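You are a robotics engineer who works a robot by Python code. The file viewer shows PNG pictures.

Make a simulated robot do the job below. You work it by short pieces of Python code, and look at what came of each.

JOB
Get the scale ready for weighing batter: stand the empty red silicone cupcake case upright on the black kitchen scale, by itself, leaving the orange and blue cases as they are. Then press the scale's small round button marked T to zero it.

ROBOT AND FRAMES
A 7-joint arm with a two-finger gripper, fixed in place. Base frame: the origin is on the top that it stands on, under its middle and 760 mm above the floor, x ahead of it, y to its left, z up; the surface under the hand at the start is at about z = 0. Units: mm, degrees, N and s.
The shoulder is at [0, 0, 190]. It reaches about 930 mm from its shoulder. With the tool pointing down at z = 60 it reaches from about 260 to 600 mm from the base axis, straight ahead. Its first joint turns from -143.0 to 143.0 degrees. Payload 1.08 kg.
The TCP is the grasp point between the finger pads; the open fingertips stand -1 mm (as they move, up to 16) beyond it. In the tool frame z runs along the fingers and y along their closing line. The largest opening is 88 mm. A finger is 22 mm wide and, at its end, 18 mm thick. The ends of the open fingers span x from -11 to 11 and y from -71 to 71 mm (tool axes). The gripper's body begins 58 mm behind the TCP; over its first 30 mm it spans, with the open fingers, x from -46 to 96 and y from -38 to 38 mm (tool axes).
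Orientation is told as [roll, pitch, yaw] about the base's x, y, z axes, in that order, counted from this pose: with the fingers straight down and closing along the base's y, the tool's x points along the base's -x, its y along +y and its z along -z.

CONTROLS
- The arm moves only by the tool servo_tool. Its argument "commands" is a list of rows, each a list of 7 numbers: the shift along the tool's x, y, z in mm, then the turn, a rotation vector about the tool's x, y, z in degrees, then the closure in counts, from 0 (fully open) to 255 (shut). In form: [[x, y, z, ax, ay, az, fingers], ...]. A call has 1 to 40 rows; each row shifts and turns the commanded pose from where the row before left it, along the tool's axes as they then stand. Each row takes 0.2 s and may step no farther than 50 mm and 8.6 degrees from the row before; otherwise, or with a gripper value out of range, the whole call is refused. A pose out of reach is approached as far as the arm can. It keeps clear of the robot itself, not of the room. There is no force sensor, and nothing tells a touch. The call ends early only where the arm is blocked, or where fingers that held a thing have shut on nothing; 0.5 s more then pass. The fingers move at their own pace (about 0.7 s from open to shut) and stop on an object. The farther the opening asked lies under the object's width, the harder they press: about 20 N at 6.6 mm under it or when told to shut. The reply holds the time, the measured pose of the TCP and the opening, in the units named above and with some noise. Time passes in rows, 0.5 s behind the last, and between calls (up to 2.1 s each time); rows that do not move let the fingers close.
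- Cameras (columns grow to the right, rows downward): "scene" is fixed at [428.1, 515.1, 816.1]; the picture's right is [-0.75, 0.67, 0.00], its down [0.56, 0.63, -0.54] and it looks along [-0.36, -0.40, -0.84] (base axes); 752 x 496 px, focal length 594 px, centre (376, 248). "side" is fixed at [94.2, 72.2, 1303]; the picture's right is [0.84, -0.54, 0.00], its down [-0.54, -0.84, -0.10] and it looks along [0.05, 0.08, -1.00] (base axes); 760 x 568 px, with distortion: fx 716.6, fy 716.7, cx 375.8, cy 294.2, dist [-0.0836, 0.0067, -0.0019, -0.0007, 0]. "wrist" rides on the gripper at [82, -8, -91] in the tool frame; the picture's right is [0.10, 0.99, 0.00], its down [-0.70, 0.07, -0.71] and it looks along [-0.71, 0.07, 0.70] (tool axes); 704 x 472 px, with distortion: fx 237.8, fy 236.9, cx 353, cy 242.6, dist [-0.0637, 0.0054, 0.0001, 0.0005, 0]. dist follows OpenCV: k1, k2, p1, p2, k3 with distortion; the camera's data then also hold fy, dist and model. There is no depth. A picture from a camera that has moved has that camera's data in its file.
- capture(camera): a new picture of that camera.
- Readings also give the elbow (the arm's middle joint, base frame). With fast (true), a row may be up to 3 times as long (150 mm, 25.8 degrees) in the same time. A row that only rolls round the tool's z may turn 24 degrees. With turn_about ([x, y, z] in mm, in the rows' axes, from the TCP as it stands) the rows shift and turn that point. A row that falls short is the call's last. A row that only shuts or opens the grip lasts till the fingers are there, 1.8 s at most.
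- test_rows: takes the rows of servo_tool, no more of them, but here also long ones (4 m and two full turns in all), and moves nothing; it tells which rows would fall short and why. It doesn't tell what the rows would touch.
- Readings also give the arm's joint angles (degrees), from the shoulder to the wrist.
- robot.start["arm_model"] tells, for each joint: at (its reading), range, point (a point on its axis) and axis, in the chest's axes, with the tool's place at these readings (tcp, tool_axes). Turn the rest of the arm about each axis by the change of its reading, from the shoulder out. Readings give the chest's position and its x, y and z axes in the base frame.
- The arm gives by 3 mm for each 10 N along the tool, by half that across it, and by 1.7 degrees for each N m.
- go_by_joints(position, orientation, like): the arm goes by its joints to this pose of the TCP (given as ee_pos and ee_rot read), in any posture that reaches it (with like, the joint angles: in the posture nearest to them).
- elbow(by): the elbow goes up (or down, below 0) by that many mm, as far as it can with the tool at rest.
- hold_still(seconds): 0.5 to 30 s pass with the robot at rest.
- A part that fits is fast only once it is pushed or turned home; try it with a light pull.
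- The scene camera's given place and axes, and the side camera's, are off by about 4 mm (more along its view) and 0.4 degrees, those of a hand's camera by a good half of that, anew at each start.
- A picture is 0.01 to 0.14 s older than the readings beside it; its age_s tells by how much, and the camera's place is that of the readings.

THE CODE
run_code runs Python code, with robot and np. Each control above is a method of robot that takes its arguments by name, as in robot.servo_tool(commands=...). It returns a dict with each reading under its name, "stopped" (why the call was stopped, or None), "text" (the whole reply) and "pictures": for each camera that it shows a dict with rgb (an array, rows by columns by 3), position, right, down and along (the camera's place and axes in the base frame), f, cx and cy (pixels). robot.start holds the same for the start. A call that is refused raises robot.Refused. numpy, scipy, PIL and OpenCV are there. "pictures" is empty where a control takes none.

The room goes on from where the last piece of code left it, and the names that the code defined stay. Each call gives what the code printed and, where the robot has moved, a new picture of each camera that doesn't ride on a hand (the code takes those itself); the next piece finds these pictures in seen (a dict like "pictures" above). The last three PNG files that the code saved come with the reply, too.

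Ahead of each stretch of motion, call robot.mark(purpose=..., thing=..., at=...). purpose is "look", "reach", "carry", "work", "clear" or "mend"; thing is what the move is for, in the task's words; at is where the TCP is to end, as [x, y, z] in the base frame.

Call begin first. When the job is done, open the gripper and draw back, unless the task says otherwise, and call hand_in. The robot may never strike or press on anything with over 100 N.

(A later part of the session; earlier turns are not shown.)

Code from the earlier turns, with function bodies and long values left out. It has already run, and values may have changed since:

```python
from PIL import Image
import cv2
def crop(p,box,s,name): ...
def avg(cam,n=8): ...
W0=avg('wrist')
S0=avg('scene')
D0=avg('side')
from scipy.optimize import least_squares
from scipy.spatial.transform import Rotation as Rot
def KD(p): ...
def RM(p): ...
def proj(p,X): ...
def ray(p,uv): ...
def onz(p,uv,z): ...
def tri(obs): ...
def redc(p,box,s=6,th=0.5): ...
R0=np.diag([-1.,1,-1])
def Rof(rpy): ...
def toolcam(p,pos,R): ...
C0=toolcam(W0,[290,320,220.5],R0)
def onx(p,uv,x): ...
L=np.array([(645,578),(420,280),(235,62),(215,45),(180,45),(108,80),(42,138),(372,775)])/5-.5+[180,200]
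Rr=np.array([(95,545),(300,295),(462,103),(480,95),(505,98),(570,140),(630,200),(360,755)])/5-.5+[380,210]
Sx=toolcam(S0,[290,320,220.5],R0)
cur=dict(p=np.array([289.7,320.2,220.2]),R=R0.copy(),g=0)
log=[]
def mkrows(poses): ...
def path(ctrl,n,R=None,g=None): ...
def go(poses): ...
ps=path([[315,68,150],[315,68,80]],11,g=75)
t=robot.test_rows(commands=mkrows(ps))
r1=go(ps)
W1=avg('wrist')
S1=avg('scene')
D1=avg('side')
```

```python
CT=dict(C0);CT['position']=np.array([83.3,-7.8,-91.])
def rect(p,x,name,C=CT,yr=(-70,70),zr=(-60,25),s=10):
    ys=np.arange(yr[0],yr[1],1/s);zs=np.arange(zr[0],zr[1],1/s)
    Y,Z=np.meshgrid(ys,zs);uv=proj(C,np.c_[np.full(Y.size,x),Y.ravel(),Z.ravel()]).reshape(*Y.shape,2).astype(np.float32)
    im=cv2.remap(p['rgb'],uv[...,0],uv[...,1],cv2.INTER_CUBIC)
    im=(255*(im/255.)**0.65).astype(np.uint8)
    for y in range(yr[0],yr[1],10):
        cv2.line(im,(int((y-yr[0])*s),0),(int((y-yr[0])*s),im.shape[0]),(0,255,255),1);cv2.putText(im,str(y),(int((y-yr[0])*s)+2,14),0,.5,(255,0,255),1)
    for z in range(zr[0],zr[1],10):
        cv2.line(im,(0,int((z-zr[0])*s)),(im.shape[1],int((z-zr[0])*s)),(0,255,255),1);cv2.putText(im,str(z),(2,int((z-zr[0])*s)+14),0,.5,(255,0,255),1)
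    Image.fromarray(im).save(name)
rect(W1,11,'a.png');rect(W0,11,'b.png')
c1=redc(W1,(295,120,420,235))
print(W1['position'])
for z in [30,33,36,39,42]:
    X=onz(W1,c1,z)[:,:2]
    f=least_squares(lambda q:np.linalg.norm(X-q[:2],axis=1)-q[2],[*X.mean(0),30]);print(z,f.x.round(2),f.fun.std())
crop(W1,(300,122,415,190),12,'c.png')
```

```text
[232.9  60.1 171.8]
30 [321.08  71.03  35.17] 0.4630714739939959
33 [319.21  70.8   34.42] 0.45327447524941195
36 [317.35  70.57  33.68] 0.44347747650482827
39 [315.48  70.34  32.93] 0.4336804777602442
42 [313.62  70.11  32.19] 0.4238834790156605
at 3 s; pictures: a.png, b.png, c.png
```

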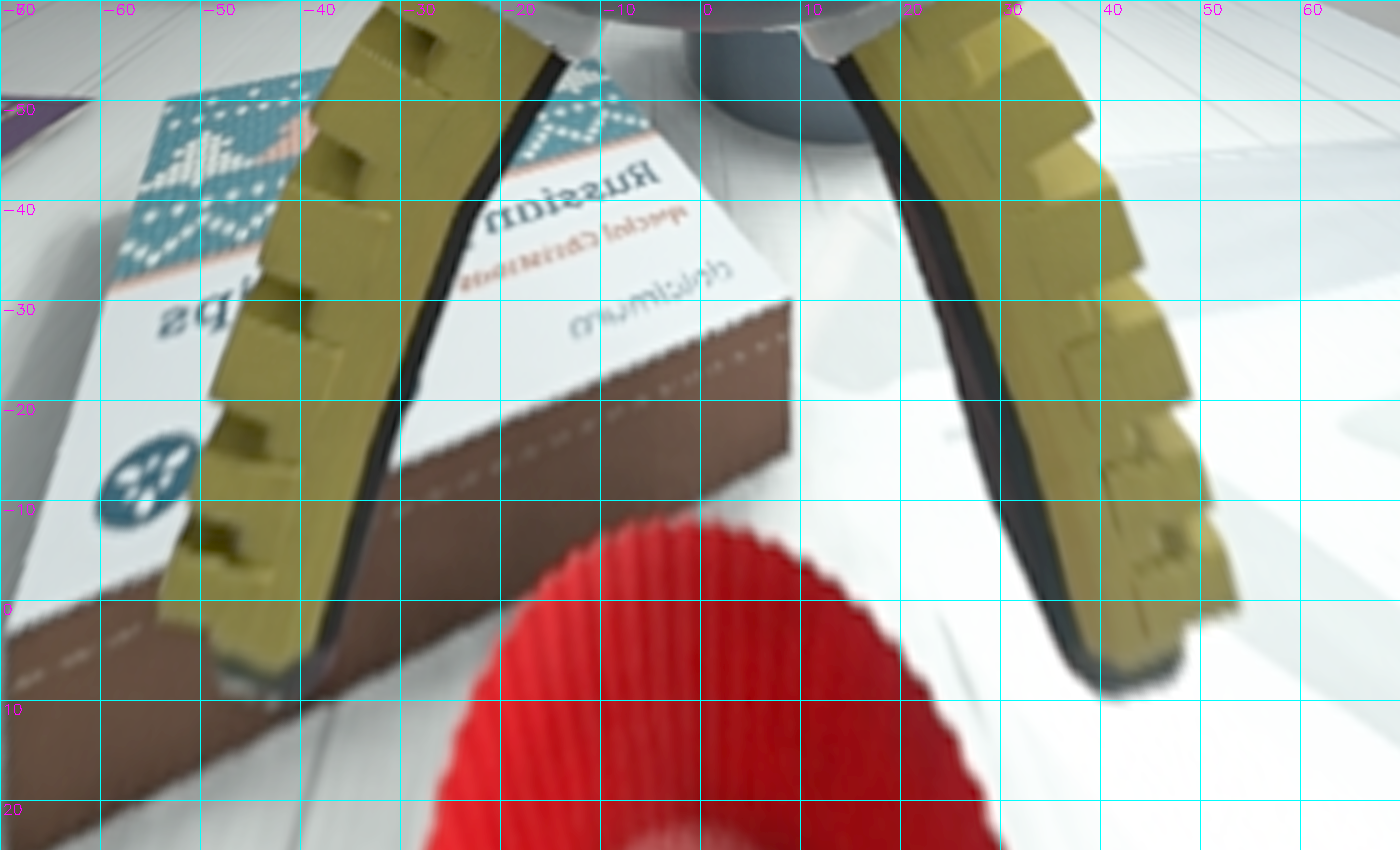

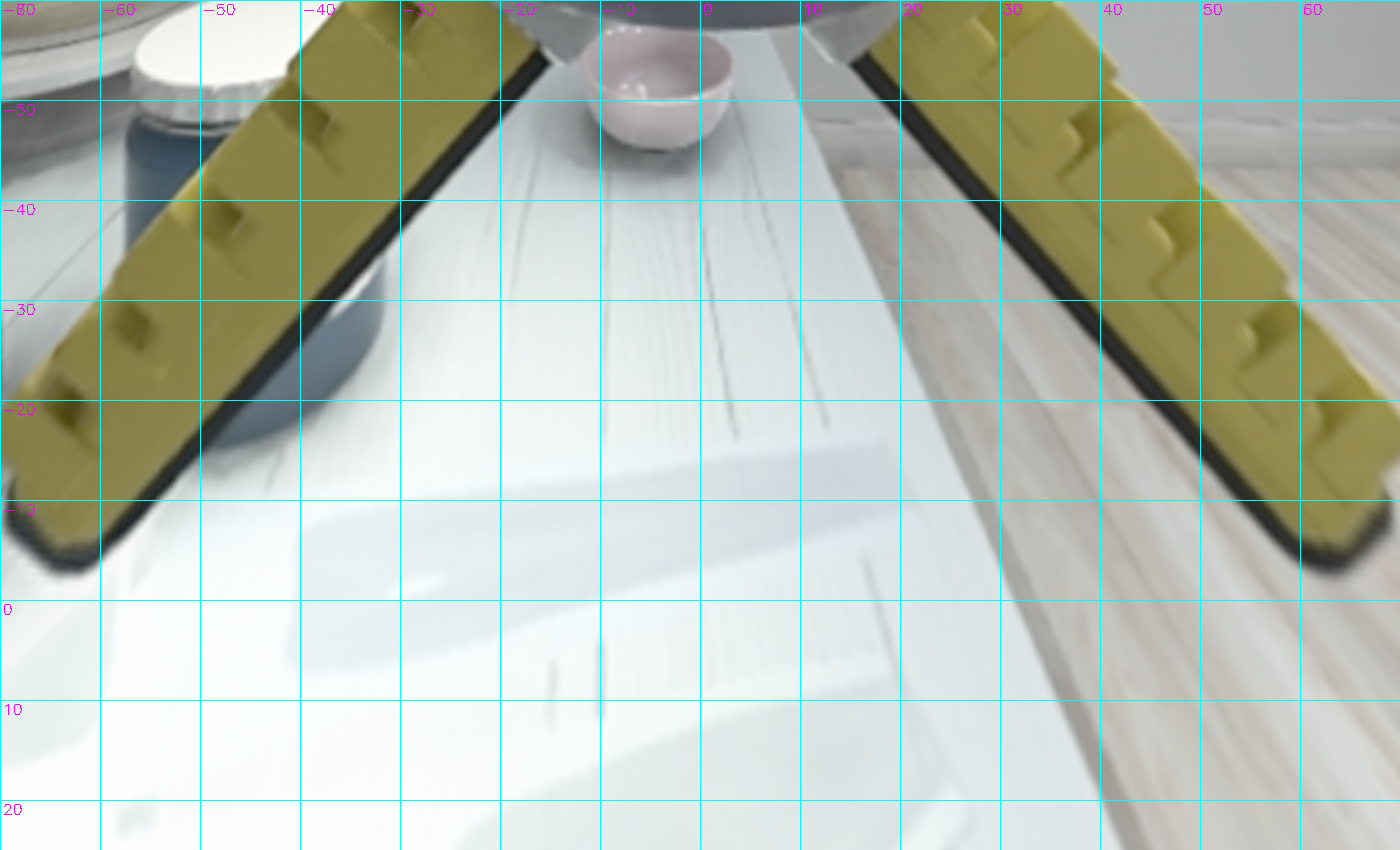

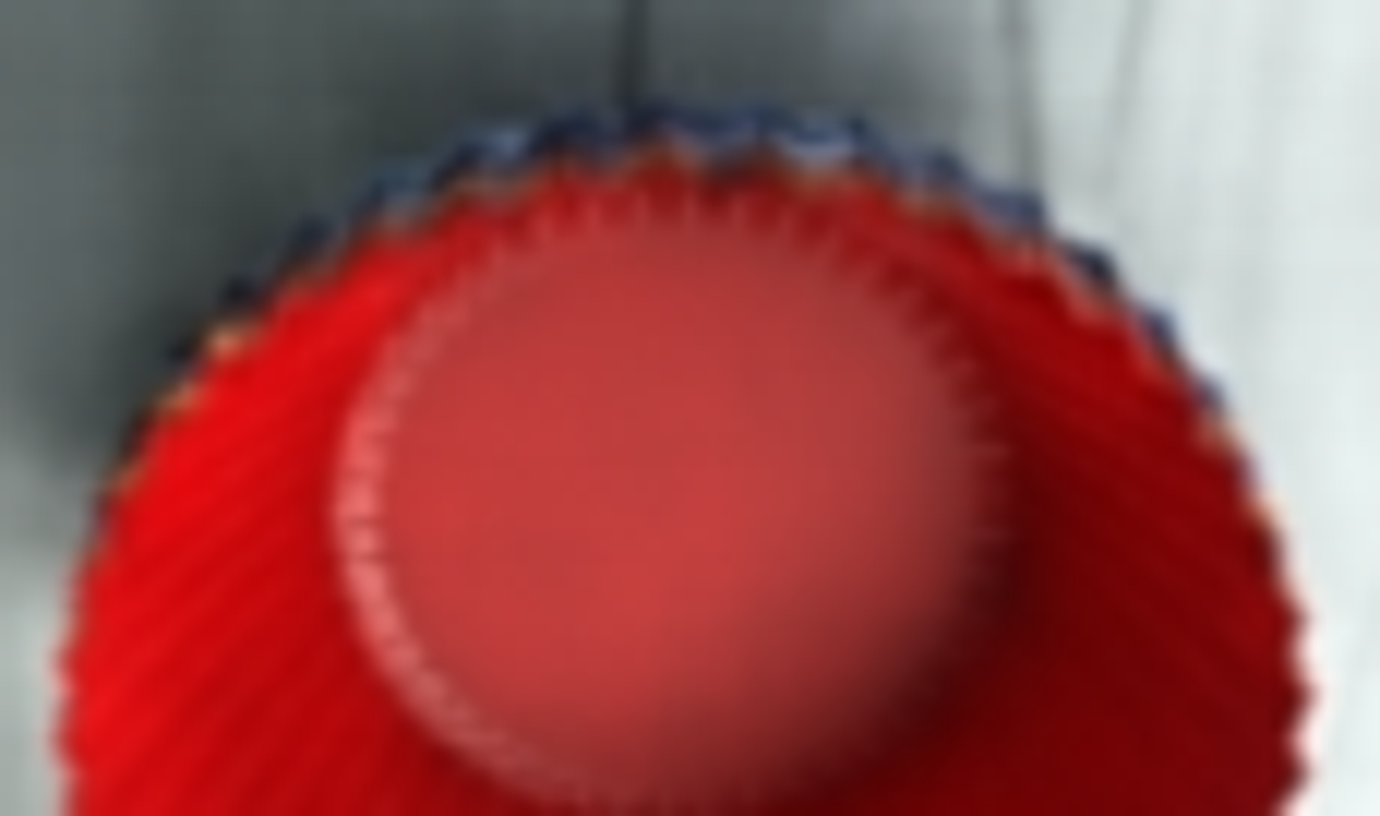

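```python
def ortho(p,z,xr,yr,s=2):
    xs=np.arange(xr[0],xr[1],1/s);ys=np.arange(yr[0],yr[1],1/s);X,Y=np.meshgrid(xs,ys)
    Pw=np.c_[X.ravel(),Y.ravel(),np.full(X.size,z)]
    uv=proj(p,Pw).reshape(*X.shape,2).astype(np.float32)
    return cv2.remap(p['rgb'],uv[...,0],uv[...,1],cv2.INTER_CUBIC)
ims=[ortho(p,0,(180,520),(-300,300),1.2) for p in (W0,W1,S0,D0)]
Image.fromarray(np.hstack(ims)[::-1]).save('a.png')
ims=[ortho(p,32.5,(320,540),(-110,110),3) for p in (W0,W1,S0,D0)]
Image.fromarray(np.vstack([np.hstack(ims[2:]),np.hstack(ims[:2])])[::-1]).save('b.png')
```

```text
at 3 s; pictures: a.png, b.png
```

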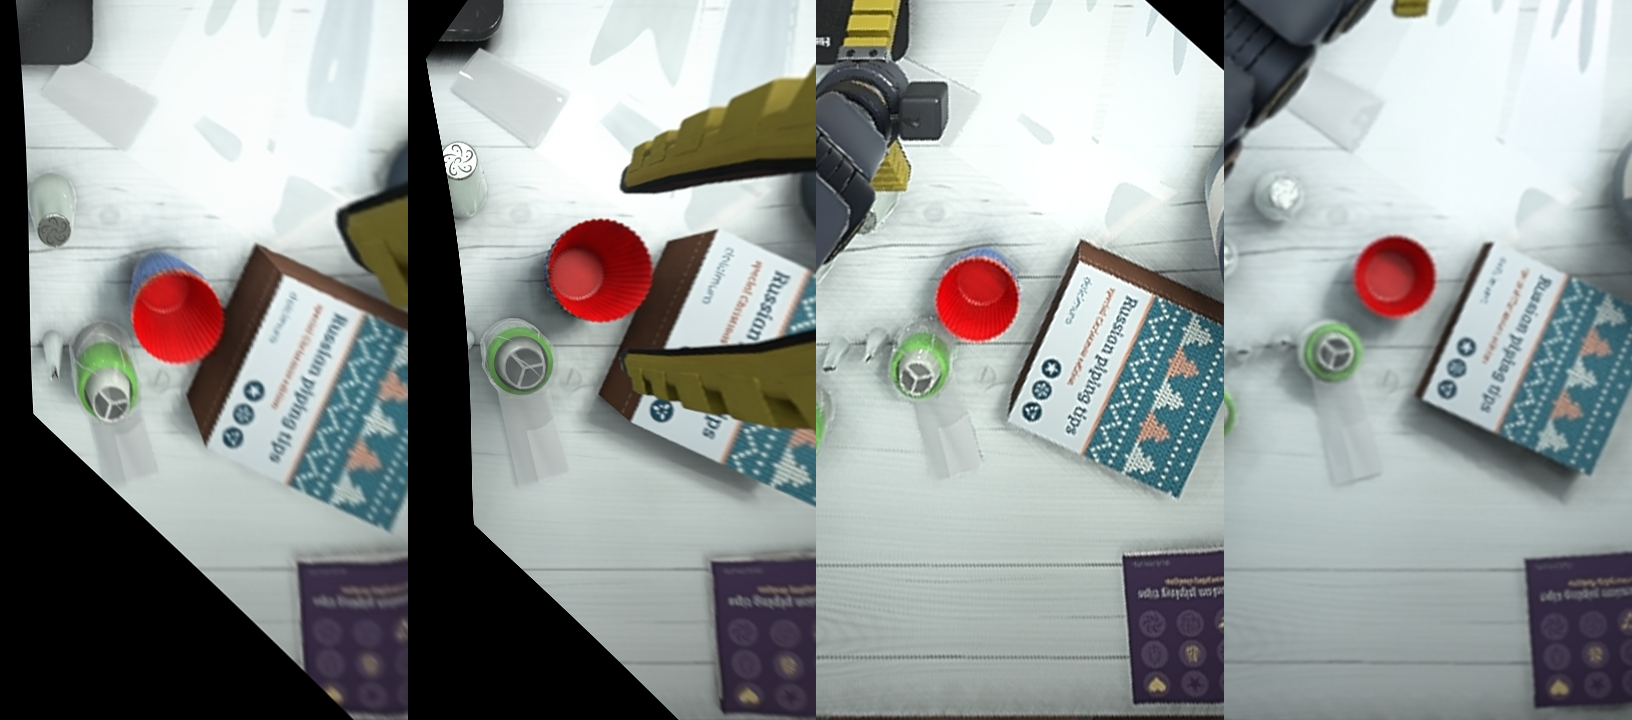

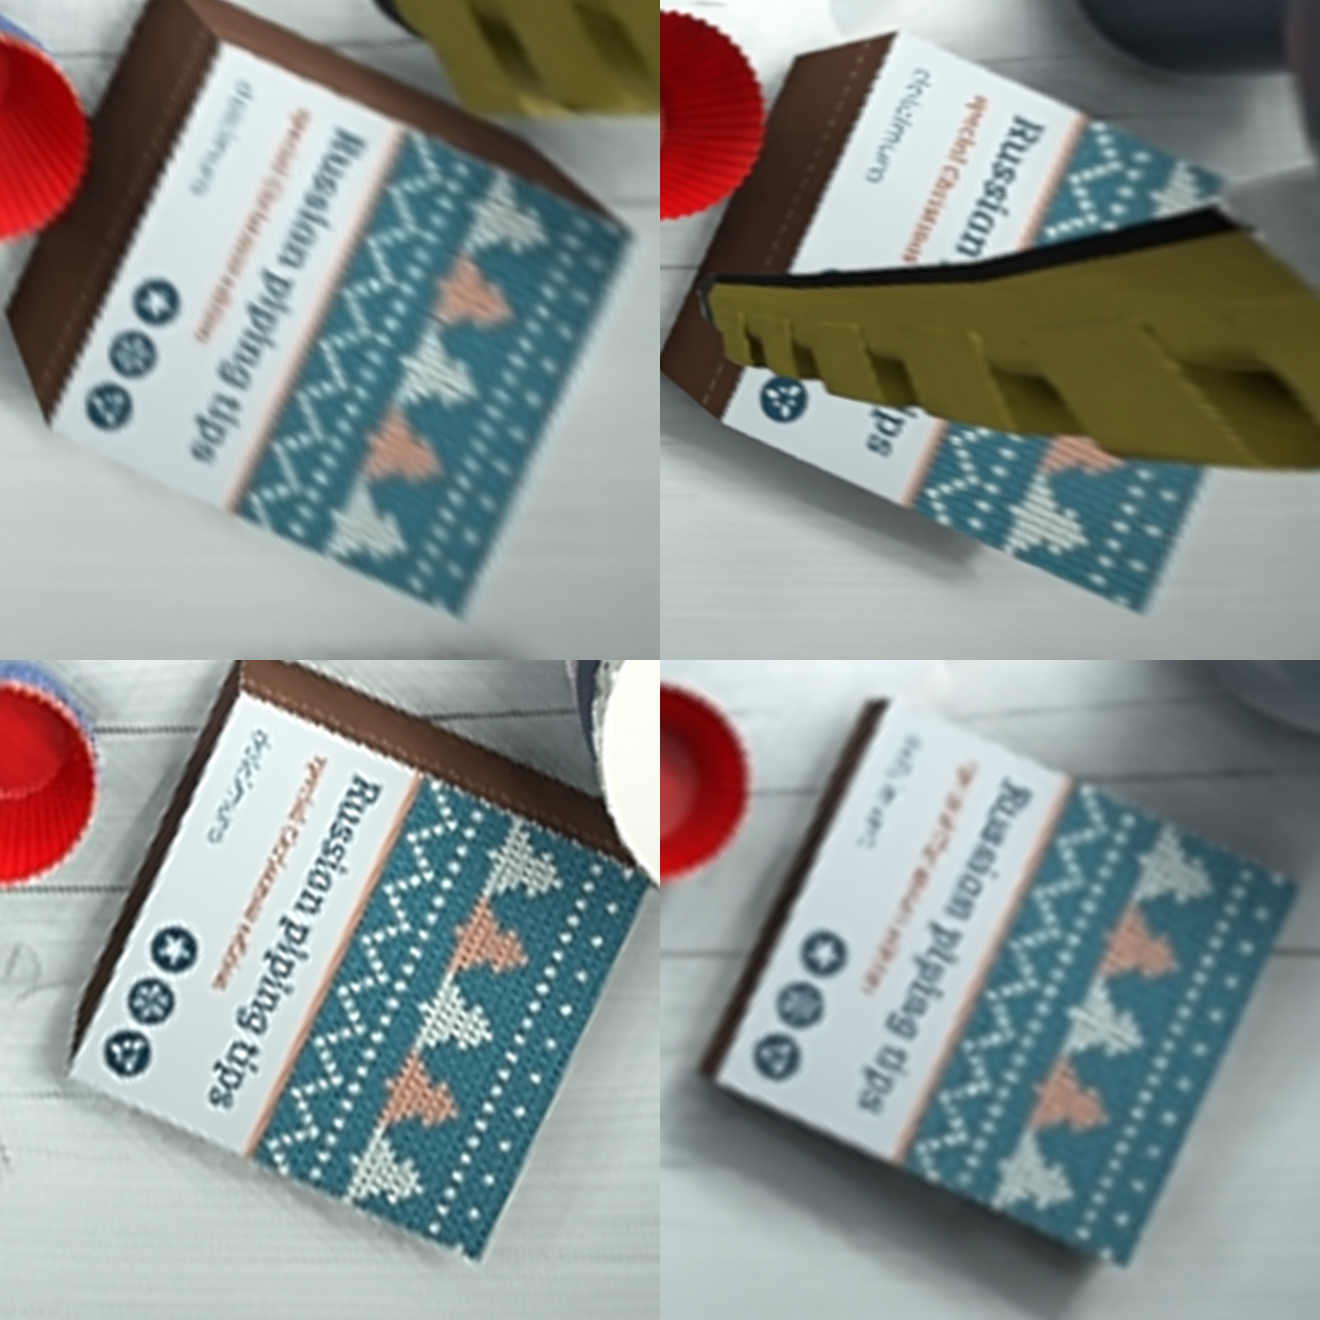

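```python
def gray(im,s,b=1.2):
    g=cv2.cvtColor(im,cv2.COLOR_RGB2GRAY).astype(np.float32);return cv2.GaussianBlur(g,(0,0),b*s)-cv2.GaussianBlur(g,(0,0),6*s)
def match(ref,p,X,h=12,m=9,s=3):
    x,y,z=X;H=h+m
    a=gray(ortho(ref,z,(x-H,x+H),(y-H,y+H),s),s)[m*s:-m*s,m*s:-m*s]
    b=gray(ortho(p,z,(x-H,x+H),(y-H,y+H),s),s)
    c=cv2.matchTemplate(b,a,cv2.TM_CCOEFF_NORMED);j,i=np.unravel_index(c.argmax(),c.shape)
    if not(0<i<c.shape[1]-1 and 0<j<c.shape[0]-1):return None,0
    g=np.array([c[j,i+1]-c[j,i-1],c[j+1,i]-c[j-1,i]])/2
    hxy=(c[j+1,i+1]+c[j-1,i-1]-c[j+1,i-1]-c[j-1,i+1])/4
    Hs=np.array([[c[j,i+1]+c[j,i-1]-2*c[j,i],hxy],[hxy,c[j+1,i]+c[j-1,i]-2*c[j,i]]])
    d=np.clip(-np.linalg.lstsq(Hs,g,rcond=None)[0],-1,1)
    return proj(p,[x+(i+d[0])/s-m,y+(j+d[1])/s-m,z])[0],c[j,i]
def bx(u,v): return (320+u/3,110-(v-660)/3,32.5)
def tb(u,v): return (180+(u-816)/1.2,300-v/1.2,0)
feat=[('box',bx(128,1053),9,'W0 W1 D'),('box',bx(173,948),10,'W0 D'),('box',bx(250,752),9,'W0 W1 D'),('box',bx(222,825),10,'W0 W1 D'),('box',bx(350,800),14,'W0 W1 D'),('box',bx(315,865),12,'W0 W1 D'),('box',bx(225,1100),7,'W0 W1 D'),('box',bx(430,825),10,'W0 W1 D'),('box',bx(390,1170),12,'W0 W1 D'),('box',bx(300,1130),9,'W0 W1 D'),('box',bx(490,940),14,'W0 D'),('box',bx(450,1020),14,'W0 D'),
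('tab',tb(982,376),13,'W0 W1 D'),('tab',tb(931,212),12,'W0 W1 D'),('pur',tb(1192,652),18,'W0 W1 D'),('pur',tb(1128,555),14,'W0 W1 D'),('pur',tb(1175,590),20,'W0 W1 D'),('pur',tb(1158,682),15,'W1 D')]
for uv,z,g,h,cams in [((483,432),14,'sc',25,'D'),((511,404),16,'btn',12,'D'),((393,341),14,'sc',22,'D'),((375,230),1,'gb',12,'D'),((586,260),0,'tab',25,'D'),((214,149),0,'tab',25,'D')]:
    feat.append((g,tuple(onz(S1,uv,z)[0]),h,cams))
feat.append(('sc',(200,447,14),17,'W0 D'))
pics=dict(W0=W0,W1=W1,S=S0,D=D0)
def domatch(pics):
    obs=[]
    for i,(g,X,h,cams) in enumerate(feat):
        uv0=proj(S0,X)[0];obs.append((i,'S',uv0))
        late=g in('sc','btn','gb')
        ref=dict(pics['S']);ref['rgb']=(S1 if late else S0)['rgb']
        X=onz(ref,uv0,X[2])[0];o=[]
        for c in cams.split():
            p=dict(pics[c])
            if c=='D' and late:p['rgb']=D1['rgb']
            uv,q=match(ref,p,X,h);o.append((c,round(float(q),2)))
            if q>0.65:obs.append((i,c,uv))
        print(i,g,np.round(X),o)
    return obs
obs=domatch(pics)
```

```text
0 box [363. -21.  32.] [('W0', 0.97), ('W1', 0.85), ('D', 0.97)]
1 box [378.  14.  32.] [('W0', 0.99), ('D', 0.99)]
2 box [403.  79.  32.] [('W0', 0.94), ('W1', 0.97), ('D', 0.97)]
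3 box [394.  55.  32.] [('W0', 0.95), ('W1', 0.99), ('D', 0.96)]
4 box [437.  63.  32.] [('W0', 0.97), ('W1', 0.99), ('D', 0.94)]
5 box [425.  42.  32.] [('W0', 0.96), ('W1', 0.95), ('D', 0.96)]
6 box [395. -37.  32.] [('W0', 0.97), ('W1', 0.98), ('D', 0.97)]
7 box [463.  55.  32.] [('W0', 0.95), ('W1', 0.98), ('D', 0.95)]
8 box [450. -60.  32.] [('W0', 0.96), ('W1', 0.98), ('D', 0.94)]
9 box [420. -47.  32.] [('W0', 0.95), ('W1', 0.98), ('D', 0.95)]
10 box [483.  17.  32.] [('W0', 0.95), ('D', 0.97)]
11 box [470. -10.  32.] [('W0', 0.97), ('D', 0.97)]
12 tab [318. -13.   0.] [('W0', 0.76), ('W1', 0.82), ('D', 0.96)]
13 tab [276. 123.   0.] [('W0', 0.93), ('W1', 0.96), ('D', 0.95)]
14 pur [ 493. -243.    0.] [('W0', 0.0), ('W1', 0.0), ('D', 0.98)]
15 pur [ 440. -162.    0.] [('W0', 0.94), ('W1', 0.95), ('D', 0.93)]
16 pur [ 479. -192.    0.] [('W0', 0.9), ('W1', 0.91), ('D', 0.96)]
17 pur [ 465. -268.    0.] [('W1', 0.0), ('D', 0.98)]
18 sc [174. 446.  14.] [('D', 0.95)]
19 btn [118. 446.  16.] [('D', 0.97)]
20 sc [175. 270.  14.] [('D', 0.87)]
21 gb [ 58. 100.   1.] [('D', 0.79)]
22 tab [-156.  369.    0.] [('D', 0.98)]
23 tab [ 158. -230.    0.] [('D', 0.97)]
24 sc [200. 447.  14.] [('W0', 0.96), ('D', 0.97)]
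at 3 s; pictures: none, as the robot has not moved
```

```python
Rct=RM(C0)
shots=dict(W0=(np.array([289.2,320.4,220.2]),R0,W0),W1=(np.array([315,68.2,80.1]),R0,W1))
def setcam(p,pos,M):
    q=dict(p);q['position']=pos;q['right'],q['down'],q['along']=M;return q
def rv(v):return Rot.from_rotvec(v,degrees=True).as_matrix()
groups=['tab','box','pur','sc','btn','gb'];gz0=np.array([0,32.5,1,14,16,1.])
def cams(x):
    out={}
    out['S']=setcam(S0,S0['position']+x[0:3],RM(S0)@rv(x[3:6]))
    out['D']=setcam(D0,D0['position']+x[6:9],RM(D0)@rv(x[9:12]))
    hp=np.array([82,-8,-91.])+x[12:15];hM=Rct@rv(x[15:18]);out['T']=setcam(W0,hp,hM)
    for k,(n,(pos,R,p)) in enumerate(shots.items()):
        d=x[18+6*k:24+6*k];Rk=rv(d[3:])@R
        out[n]=setcam(p,pos+d[:3]+Rk@hp,hM@Rk.T)
    return out
def BA(obs):
    nc=18+6*len(shots);sig=np.r_[[4]*3,[.35]*3,4,4,7,[.35]*3,[1.5]*3,[.2]*3,([.5]*3+[.1]*3)*len(shots)]
    def res(x):
        C=cams(x);gz=x[nc:nc+6];xy=x[nc+6:].reshape(-1,2);r=[]
        X=np.c_[xy,[gz[groups.index(f[0])] for f in feat]]
        pr={c:proj(C[c],X) for c in C if c!='T'}
        r=np.array([pr[c][i]-uv for i,c,uv in obs]).ravel()/0.15
        r=np.sign(r)*np.sqrt(4*np.log1p(r*r/4))
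        return np.r_[r,x[:nc]/sig,gz[0]/0.7]
    f=least_squares(res,np.r_[np.zeros(nc),gz0,np.array([f[1][:2] for f in feat]).ravel()])
    print('cam',f.x[:nc].reshape(-1,6).round(2),'z',f.x[nc:nc+6].round(2),'rms',f.fun[:2*len(obs)].std())
    return cams(f.x),f
C,f=BA(obs)
nc=30;gz=f.x[nc:nc+6]
feat=[(g,tuple(onz(S0,proj(S0,X),gz[groups.index(g)])[0]),h,c) for g,X,h,c in feat]
obs=domatch(C);C,f=BA(obs)
print([(o[0],o[1],r.round(1)) for o,r in zip(obs,f.fun[:2*len(obs)].reshape(-1,2)) if abs(r).max()>2])
cs=[('W0',redc(W0,(85,75,185,165))),('W1',c1),('S',redc(S0,(195,272,265,337))),('D',redc(D0,(450,265,510,325)))]
for z in [35,37,39,41]:
    out=[]
    for p,c in cs:
        X=onz(C[p],c,z)[:,:2]
        ff=least_squares(lambda q:np.linalg.norm(X-q[:2],axis=1)-q[2],[*X.mean(0),30])
        out.append((p,ff.x.round(1)))
    print(z,out)
```

```text
cam [[ 0.05 -0.03 -4.    0.2  -0.26  0.27]
 [ 0.56 -0.86 -4.49 -0.09 -0.05 -0.08]
 [ 0.08  0.12  0.23  0.09  0.03  0.13]
 [ 0.07  0.22  0.23 -0.01 -0.02  0.03]
 [-0.08 -0.21 -0.26  0.03  0.01 -0.  ]] z [ 0.22 35.34  4.07 17.8  20.5  13.05] rms 0.7434474654223848
0 box [357. -20.  35.] [('W0', 0.97), ('W1', 0.84), ('D', 0.96)]
1 box [372.  15.  35.] [('W0', 0.99), ('D', 0.99)]
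2 box [398.  80.  35.] [('W0', 0.99), ('W1', 0.98), ('D', 0.98)]
3 box [389.  55.  35.] [('W0', 0.99), ('W1', 0.99), ('D', 0.97)]
4 box [431.  64.  35.] [('W0', 0.98), ('W1', 0.98), ('D', 0.94)]
5 box [419.  42.  35.] [('W0', 0.96), ('W1', 0.94), ('D', 0.96)]
6 box [389. -36.  35.] [('W0', 0.98), ('W1', 0.98), ('D', 0.96)]
7 box [458.  55.  35.] [('W0', 0.96), ('W1', 0.98), ('D', 0.96)]
8 box [444. -59.  35.] [('W0', 0.96), ('W1', 0.98), ('D', 0.94)]
9 box [414. -46.  35.] [('W0', 0.95), ('W1', 0.97), ('D', 0.95)]
10 box [477.  17.  35.] [('W0', 0.96), ('D', 0.97)]
11 box [464. -10.  35.] [('W0', 0.97), ('D', 0.98)]
12 tab [313. -15.   0.] [('W0', 0.8), ('W1', 0.8), ('D', 0.96)]
13 tab [271. 122.   0.] [('W0', 0.94), ('W1', 0.96), ('D', 0.95)]
14 pur [ 486. -241.    4.] [('W0', 0.96), ('W1', 0.97), ('D', 0.98)]
15 pur [ 433. -161.    4.] [('W0', 0.94), ('W1', 0.95), ('D', 0.93)]
16 pur [ 472. -190.    4.] [('W0', 0.92), ('W1', 0.94), ('D', 0.96)]
17 pur [ 458. -266.    4.] [('W1', 0.98), ('D', 0.99)]
18 sc [173. 445.  18.] [('D', 0.95)]
19 btn [117. 445.  21.] [('D', 0.97)]
20 sc [172. 270.  18.] [('D', 0.87)]
21 gb [ 59. 105.  13.] [('D', 0.79)]
22 tab [-160.  369.    0.] [('D', 0.98)]
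23 tab [ 151. -231.    0.] [('D', 0.97)]
24 sc [198. 446.  18.] [('W0', 0.94), ('D', 0.97)]
cam [[-0.24 -0.23 -4.03  0.2  -0.23  0.27]
 [ 0.39 -0.88 -4.86 -0.1  -0.03 -0.08]
 [ 0.02  0.15  0.16  0.08  0.04  0.13]
 [ 0.08  0.2   0.3   0.01 -0.01  0.03]
 [-0.08 -0.18 -0.31  0.01 -0.    0.  ]] z [ 0.21 35.49  4.41 17.95 20.56 13.27] rms 0.7641526120929079
[(14, 'W1', array([ 0.6, -2.5])), (14, 'D', array([0.7, 2.3])), (15, 'W0', array([-2.3,  2. ])), (15, 'W1', array([0.1, 3.6])), (17, 'W1', array([-0.8,  2.4])), (21, 'D', array([-4.7, -0. ]))]
35 [('W0', array([316.4,  67.1,  34. ])), ('W1', array([317.2,  70.8,  33.6])), ('S', array([313.5,  68.3,  33.1])), ('D', array([314.2,  69.7,  31.9]))]
37 [('W0', array([315.6,  68.9,  33.7])), ('W1', array([315.9,  70.6,  33.1])), ('S', array([313.8,  69.5,  33.1])), ('D', array([313.9,  69.7,  31.9]))]
39 [('W0', array([314.8,  70.6,  33.5])), ('W1', array([314.7,  70.5,  32.6])), ('S', array([314.1,  70.6,  33. ])), ('D', array([313.6,  69.7,  31.8]))]
41 [('W0', array([314. ,  72.4,  33.2])), ('W1', array([313.4,  70.3,  32.1])), ('S', array([314.4,  71.8,  32.9])), ('D', array([313.2,  69.7,  31.8]))]
at 3 s; pictures: none, as the robot has not moved
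```

```python
def overlay(p,cam,box,s,pts,name=None,lines=()):
    im=np.array(Image.fromarray(p['rgb']).crop(box).resize(((box[2]-box[0])*s,(box[3]-box[1])*s),Image.BICUBIC))
    tr=lambda X:((proj(cam,X)+.5-np.array(box[:2]))*s).round().astype(np.int32)
    if len(pts):
        for u in tr(np.array(pts)): cv2.drawMarker(im,tuple(map(int,u)),(0,255,255),cv2.MARKER_CROSS,14,1)
    for l in lines: cv2.polylines(im,[tr(np.array(l))],False,(0,255,0),1,cv2.LINE_AA)
    if name:Image.fromarray(im).save(name)
    return im
uv=np.array([[1147,568],[1170,715]])/5-.5+[230,110]
q=onx(C['T'],uv,11);print(q)
T1=np.array([315,68.2,80.1])+f.x[24:27]
pts=[T1+R0@(a*[s,1,1]) for a in q for s in (1,-1)]
a=overlay(W1,C['W1'],(420,200,480,270),12,pts)
b=overlay(S1,C['S'],(225,295,260,330),24,pts)
Image.fromarray(np.hstack([a,b])).save('a.png')
overlay(D1,C['D'],(455,255,495,295),24,pts,'b.png')
q=onx(C['T'],Rr[6:7],11);print(q)
T0=shots['W0'][0]+f.x[18:21]
pts=[T0+R0@(q[0]*[s,t,1]) for s in (1,-1) for t in (1,-1)]
overlay(S0,C['S'],(290,300,415,425),9,pts,'c.png');
```

```text
[[ 11.          53.2394843   -0.7185197 ]
 [ 11.          48.58390132 -21.22896232]]
[[ 11.          70.97226857 -17.32306281]]
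at 3 s; pictures: a.png, b.png, c.png
```

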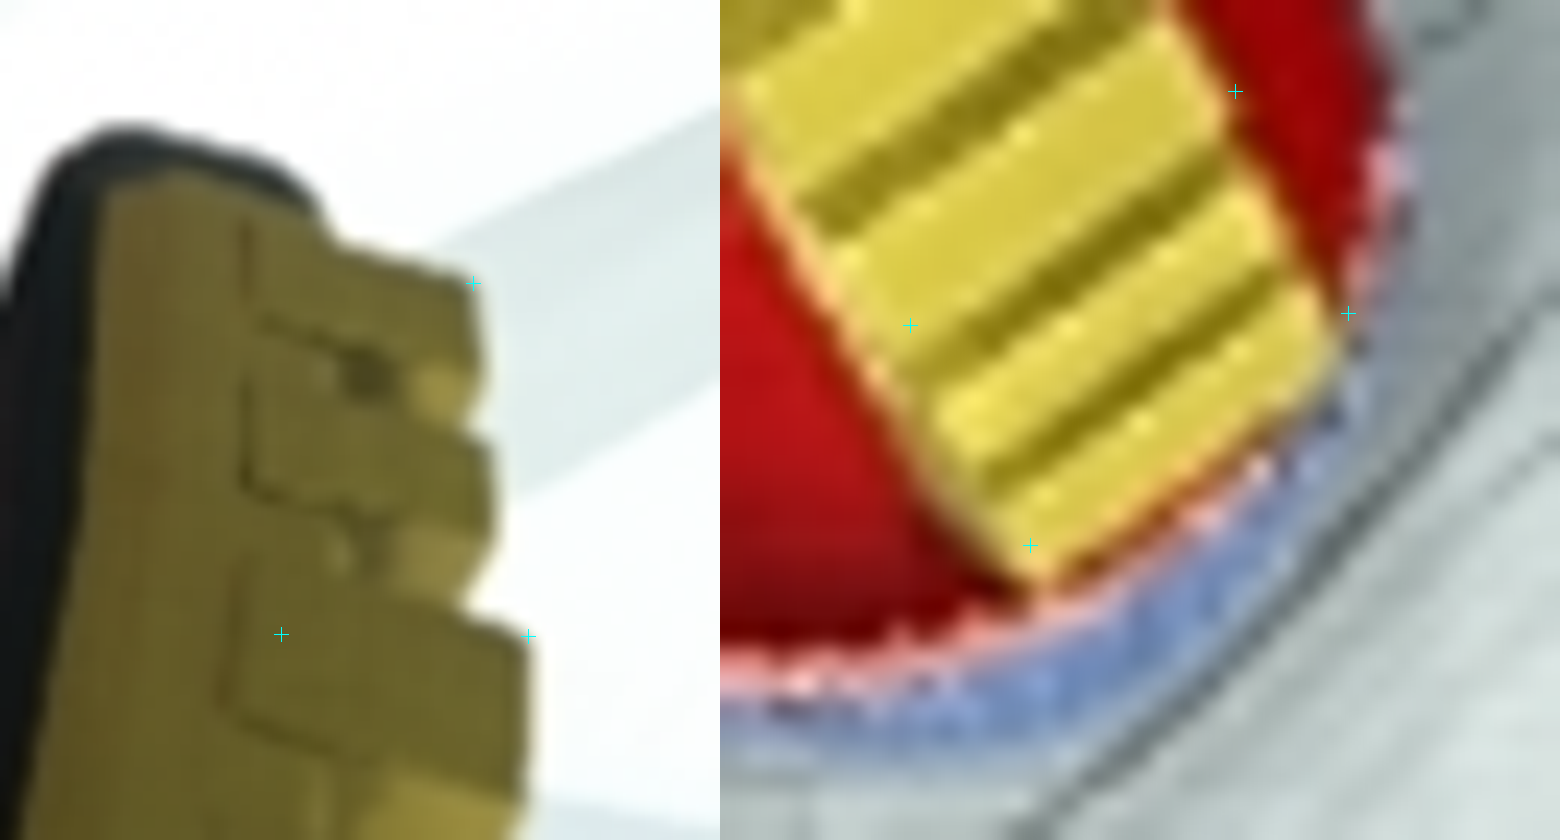

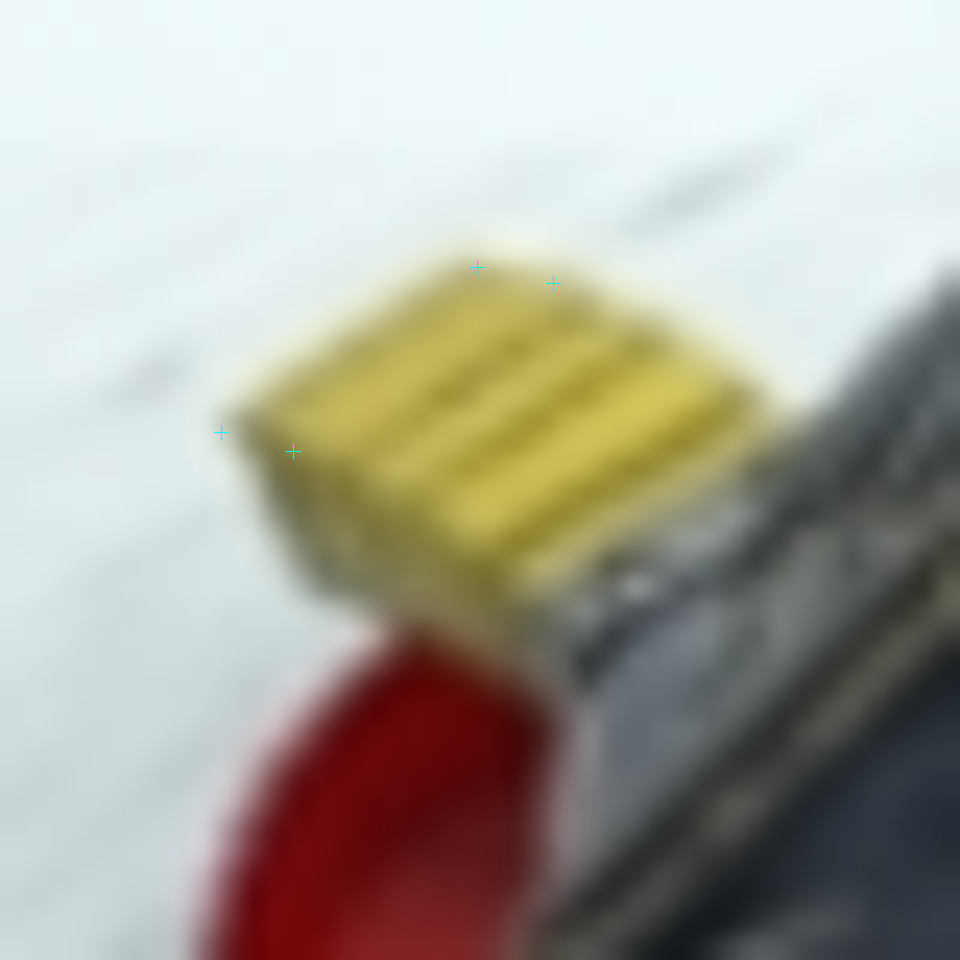

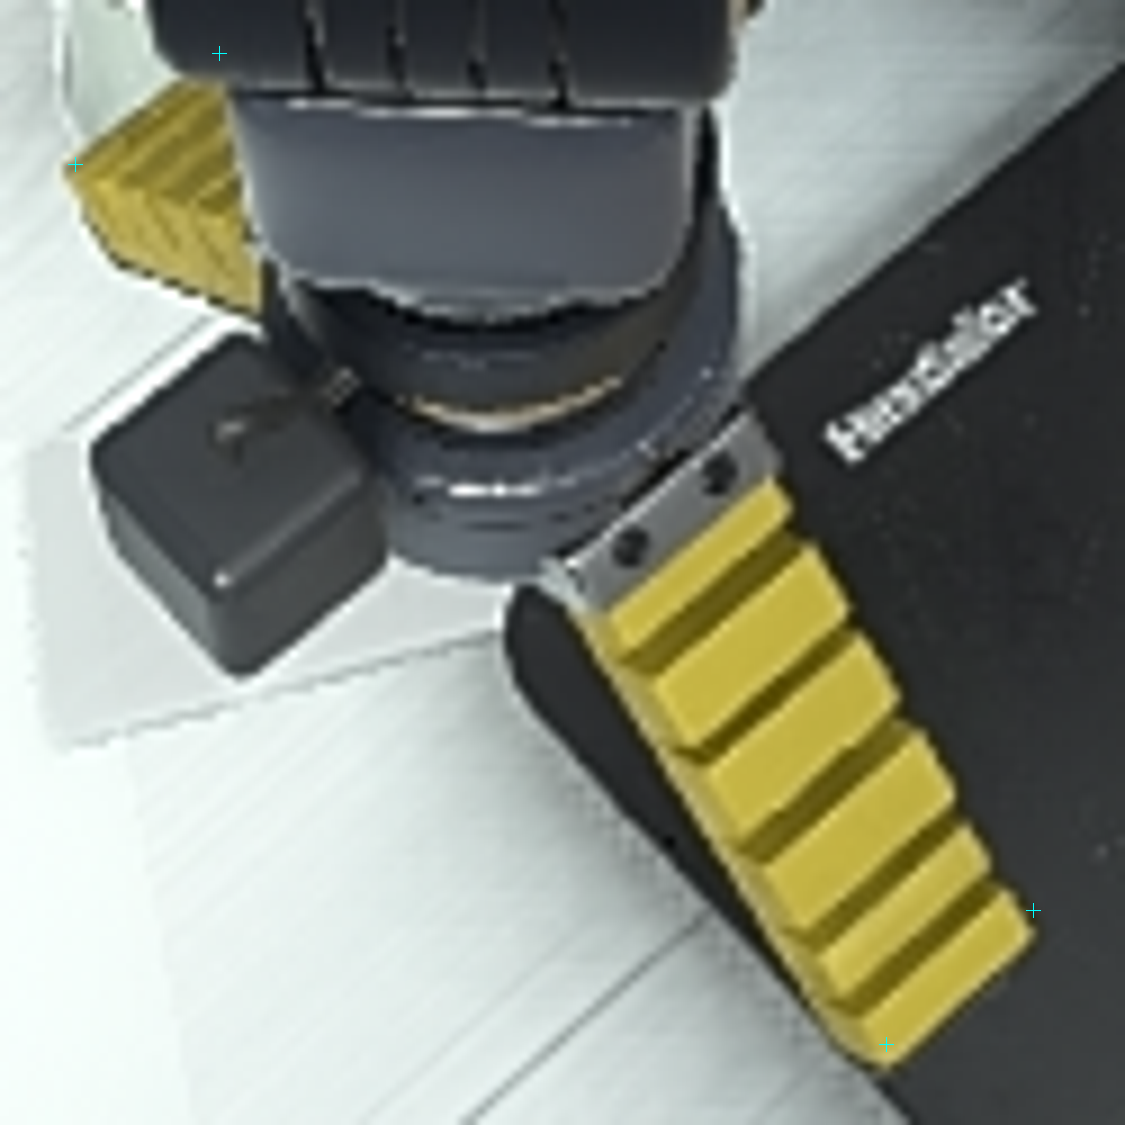

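```python
wv=np.array([478,280])/12-.5+[420,200]
sv=np.array([1343-720,358])/24-.5+[225,295];sv2=np.array([1035-720,595])/24-.5+[225,295]
dv=np.array([222,415])/24-.5+[455,255];dv2=np.array([478,248])/24-.5+[455,255]
X,e=tri([(C['W1'],wv),(C['S'],sv),(C['D'],dv)]);print(R0@(X-T1),e)
X,e=tri([(C['W1'],wv),(C['S'],sv)]);print(R0@(X-T1),e);zz=X[2]
print(R0@(onz(C['S'],sv2,zz)[0]-T1),R0@(onz(C['D'],dv2,zz)[0]-T1),R0@(onz(C['D'],dv,zz)[0]-T1))
X,e=tri([(C['W0'],Rr[6]),(C['S'],np.array([1038,935])/9-.5+[290,300])]);print(R0@(X-T0),e)
print((onz(C['S'],np.array([[888,1070],[62,172]])/9-.5+[290,300],X[2])-T0)@R0)
for x in (11,10,9):print(x,onx(C['T'],L[[3,6]],x).round(1),onx(C['T'],Rr[[3,6]],x).round(1))
rect(W1,9.6,'a.png',C['T'],(-60,60),(-20,20),13)
```

```text
[ 9.70176181 54.45277369  1.16059596] [array([-0.4, -0. ]), array([ 0.2, -0.1]), array([ 0.1, -0.1])]
[ 9.55464443 54.56972695  1.14077359] [array([-0.3,  0.2]), array([0.1, 0. ])]
[-12.35923101  55.01412377   1.14077359] [-12.18562085  54.42081715   1.14077359] [ 9.92691906 54.3171024   1.14077359]
[  9.71998884  72.82244129 -15.77873086] [array([ 0.6, -0.2]), array([-0.3, -0. ])]
[[-12.38126727  72.89616661 -15.77873086]
 [-12.45191561 -71.83910104 -15.77873086]]
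11 [[ 11.  -60.9  -3.9]
 [ 11.  -70.2 -17.9]] [[ 11.   61.   -3.9]
 [ 11.   71.  -17.3]]
10 [[ 10.  -61.6  -2.7]
 [ 10.  -71.1 -16.9]] [[ 10.   62.   -2.6]
 [ 10.   72.1 -16.3]]
9 [[  9.  -62.4  -1.5]
 [  9.  -72.  -15.9]] [[  9.   63.   -1.4]
 [  9.   73.2 -15.3]]
at 3 s; pictures: a.png
```

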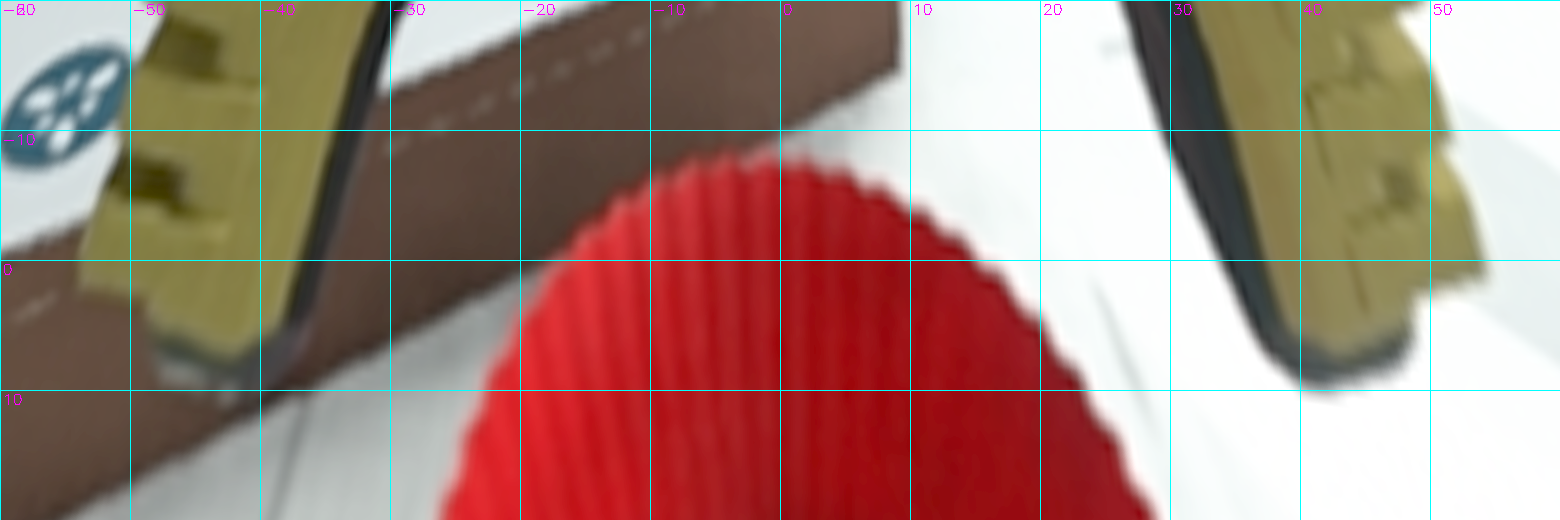

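```python
robot.mark(purpose='reach',thing='red silicone cupcake case',at=[313.2,70.3,45.5])
r2=go(path([[313.2,70.3,68],[313.2,70.3,60],[313.2,70.3,45.5]],5,g=85))
W2=avg('wrist');S2=avg('scene');D2=avg('side')
def rimtool(p,box=(260,110,450,290)):
    c=redc(p,box)
    def rr(q):
        X=onz(C['T'],c,q[2])[:,:2];return np.linalg.norm(X-q[:2],axis=1)-32.5
    ff=least_squares(rr,[0,0,10],loss='soft_l1',f_scale=.4);return ff.x.round(2),ff.fun.std().round(2)
print(rimtool(W1),rimtool(W2))
crop(W2,(230,120,470,300),5,'b.png')
rect(W2,9.6,'a.png',C['T'],(-60,60),(-30,20),13)
crop(S2,(180,250,290,360),8,'c.png')
```

```text
cmd [313.2  70.3  45.5] 85
t: 3.9
ee_pos: [311.6, 71.0, 45.7]
ee_rot: [0.2, -0.2, 0.0]
gripper_width: 60.0
joint angles: [-13.0, 15.3, 0.5, 32.3, -8.0, 1.7, 20.3]
elbow: [300.0, 66.2, 442.4]
joints allow a turn about the tool's z of: [220.0, -250.0]
chest position: [0.4, -0.0, 274.3]
chest axes: [[1.0, 0.0, 0.0], [0.0, 1.0, 0.0], [0.0, 0.0, 1.0]]
(array([ 0.59,  2.49, 40.26]), np.float64(0.43)) (array([-1.99, -0.51,  6.65]), np.float64(0.54))
at 4 s; pictures: scene, side, b.png, a.png, c.png
```

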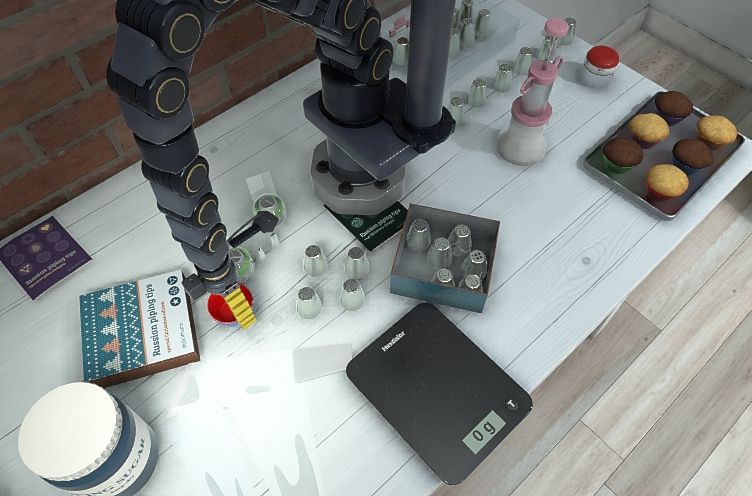

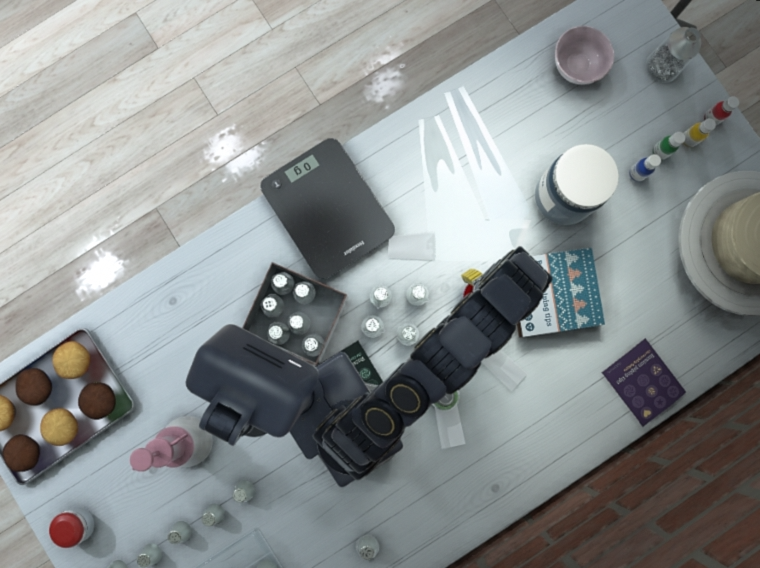

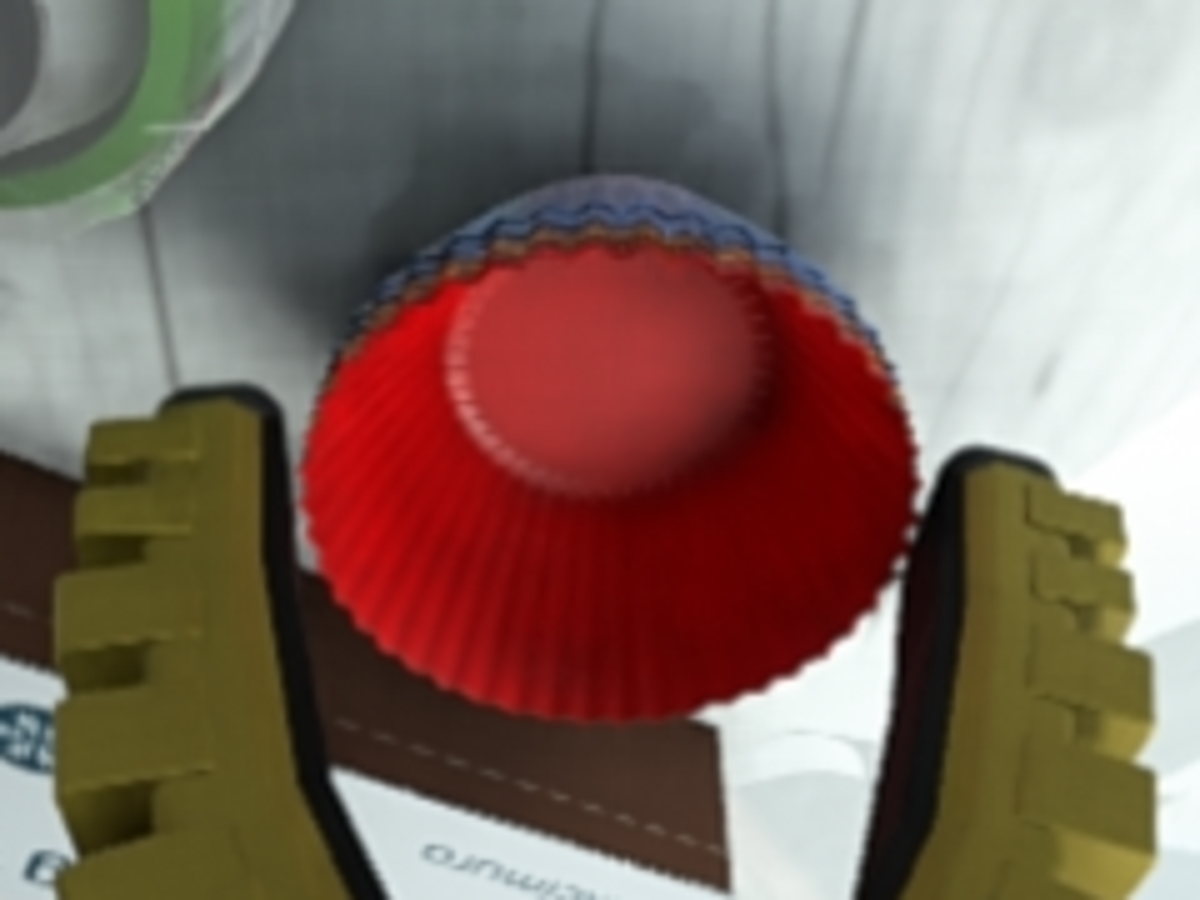

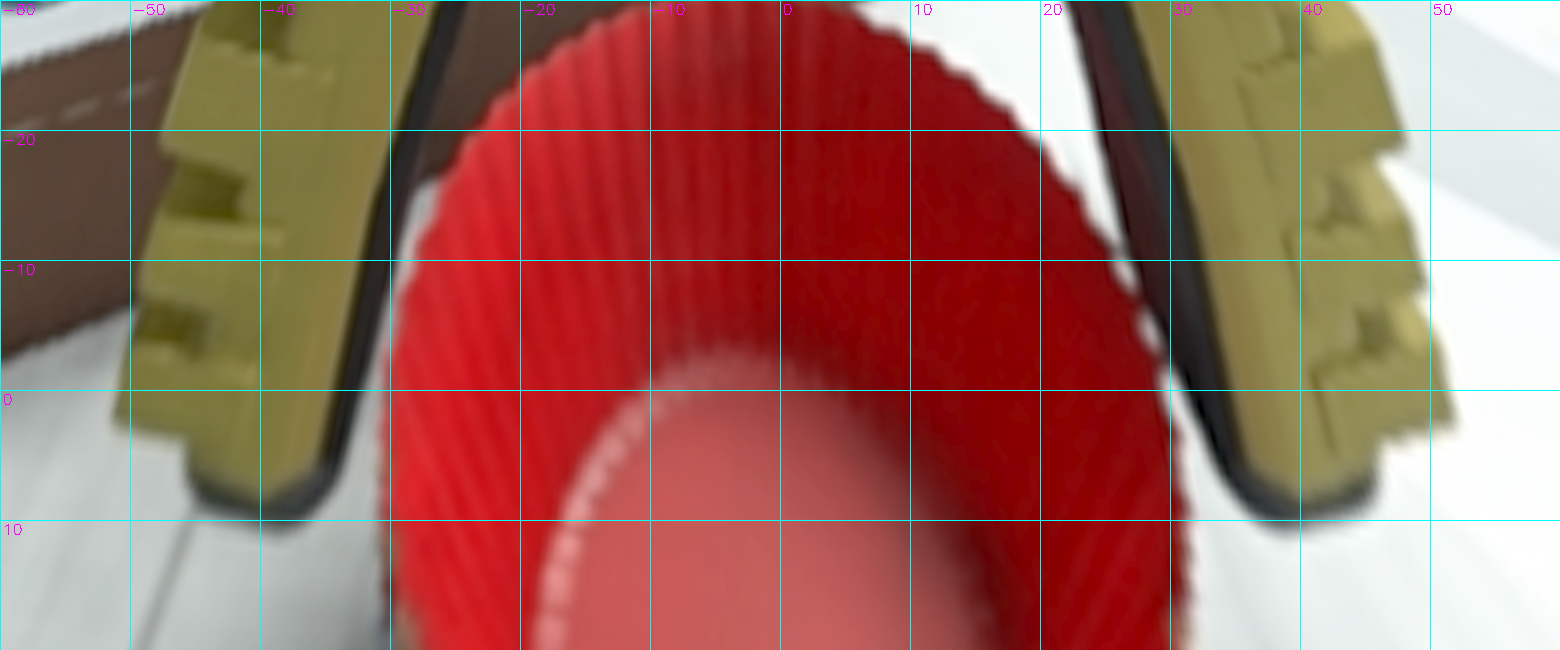

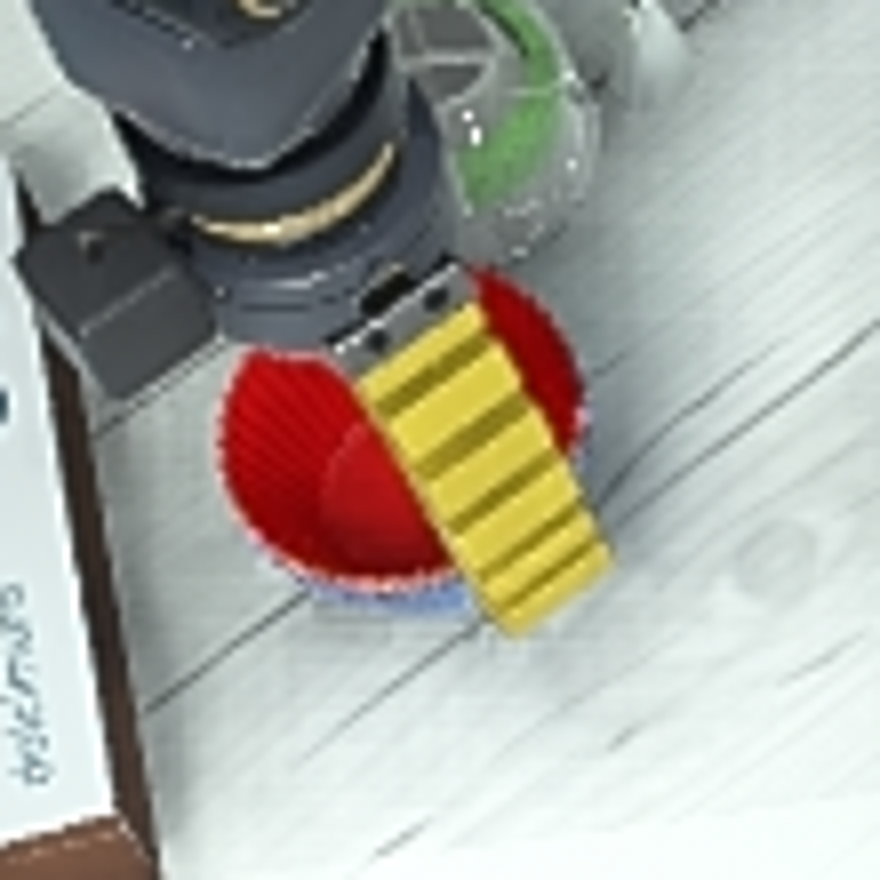

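```python
robot.mark(purpose='reach',thing='red silicone cupcake case',at=[313.4,69.9,45.0])
q=np.array([313.4,69.9,45.0])
r3=go([(q,R0,96),(q,R0,96)])
W3=avg('wrist')
print(rimtool(W3))
crop(W3,(230,120,470,300),5,'b.png')
rect(W3,9.6,'a.png',C['T'],(-60,60),(-30,20),13)
```

```text
cmd [313.4  69.9  45. ] 96
t: 4.7
ee_pos: [311.7, 70.9, 45.8]
ee_rot: [0.2, -0.2, 0.0]
gripper_width: 56.6
joint angles: [-13.0, 15.3, 0.5, 32.3, -8.0, 1.6, 20.3]
elbow: [300.0, 66.2, 442.4]
joints allow a turn about the tool's z of: [220.0, -250.0]
chest position: [0.4, -0.0, 274.3]
chest axes: [[1.0, 0.0, 0.0], [0.0, 1.0, 0.0], [0.0, 0.0, 1.0]]
(array([-1.81, -0.45,  6.94]), np.float64(0.9))
at 5 s; pictures: scene, side, b.png, a.png
```

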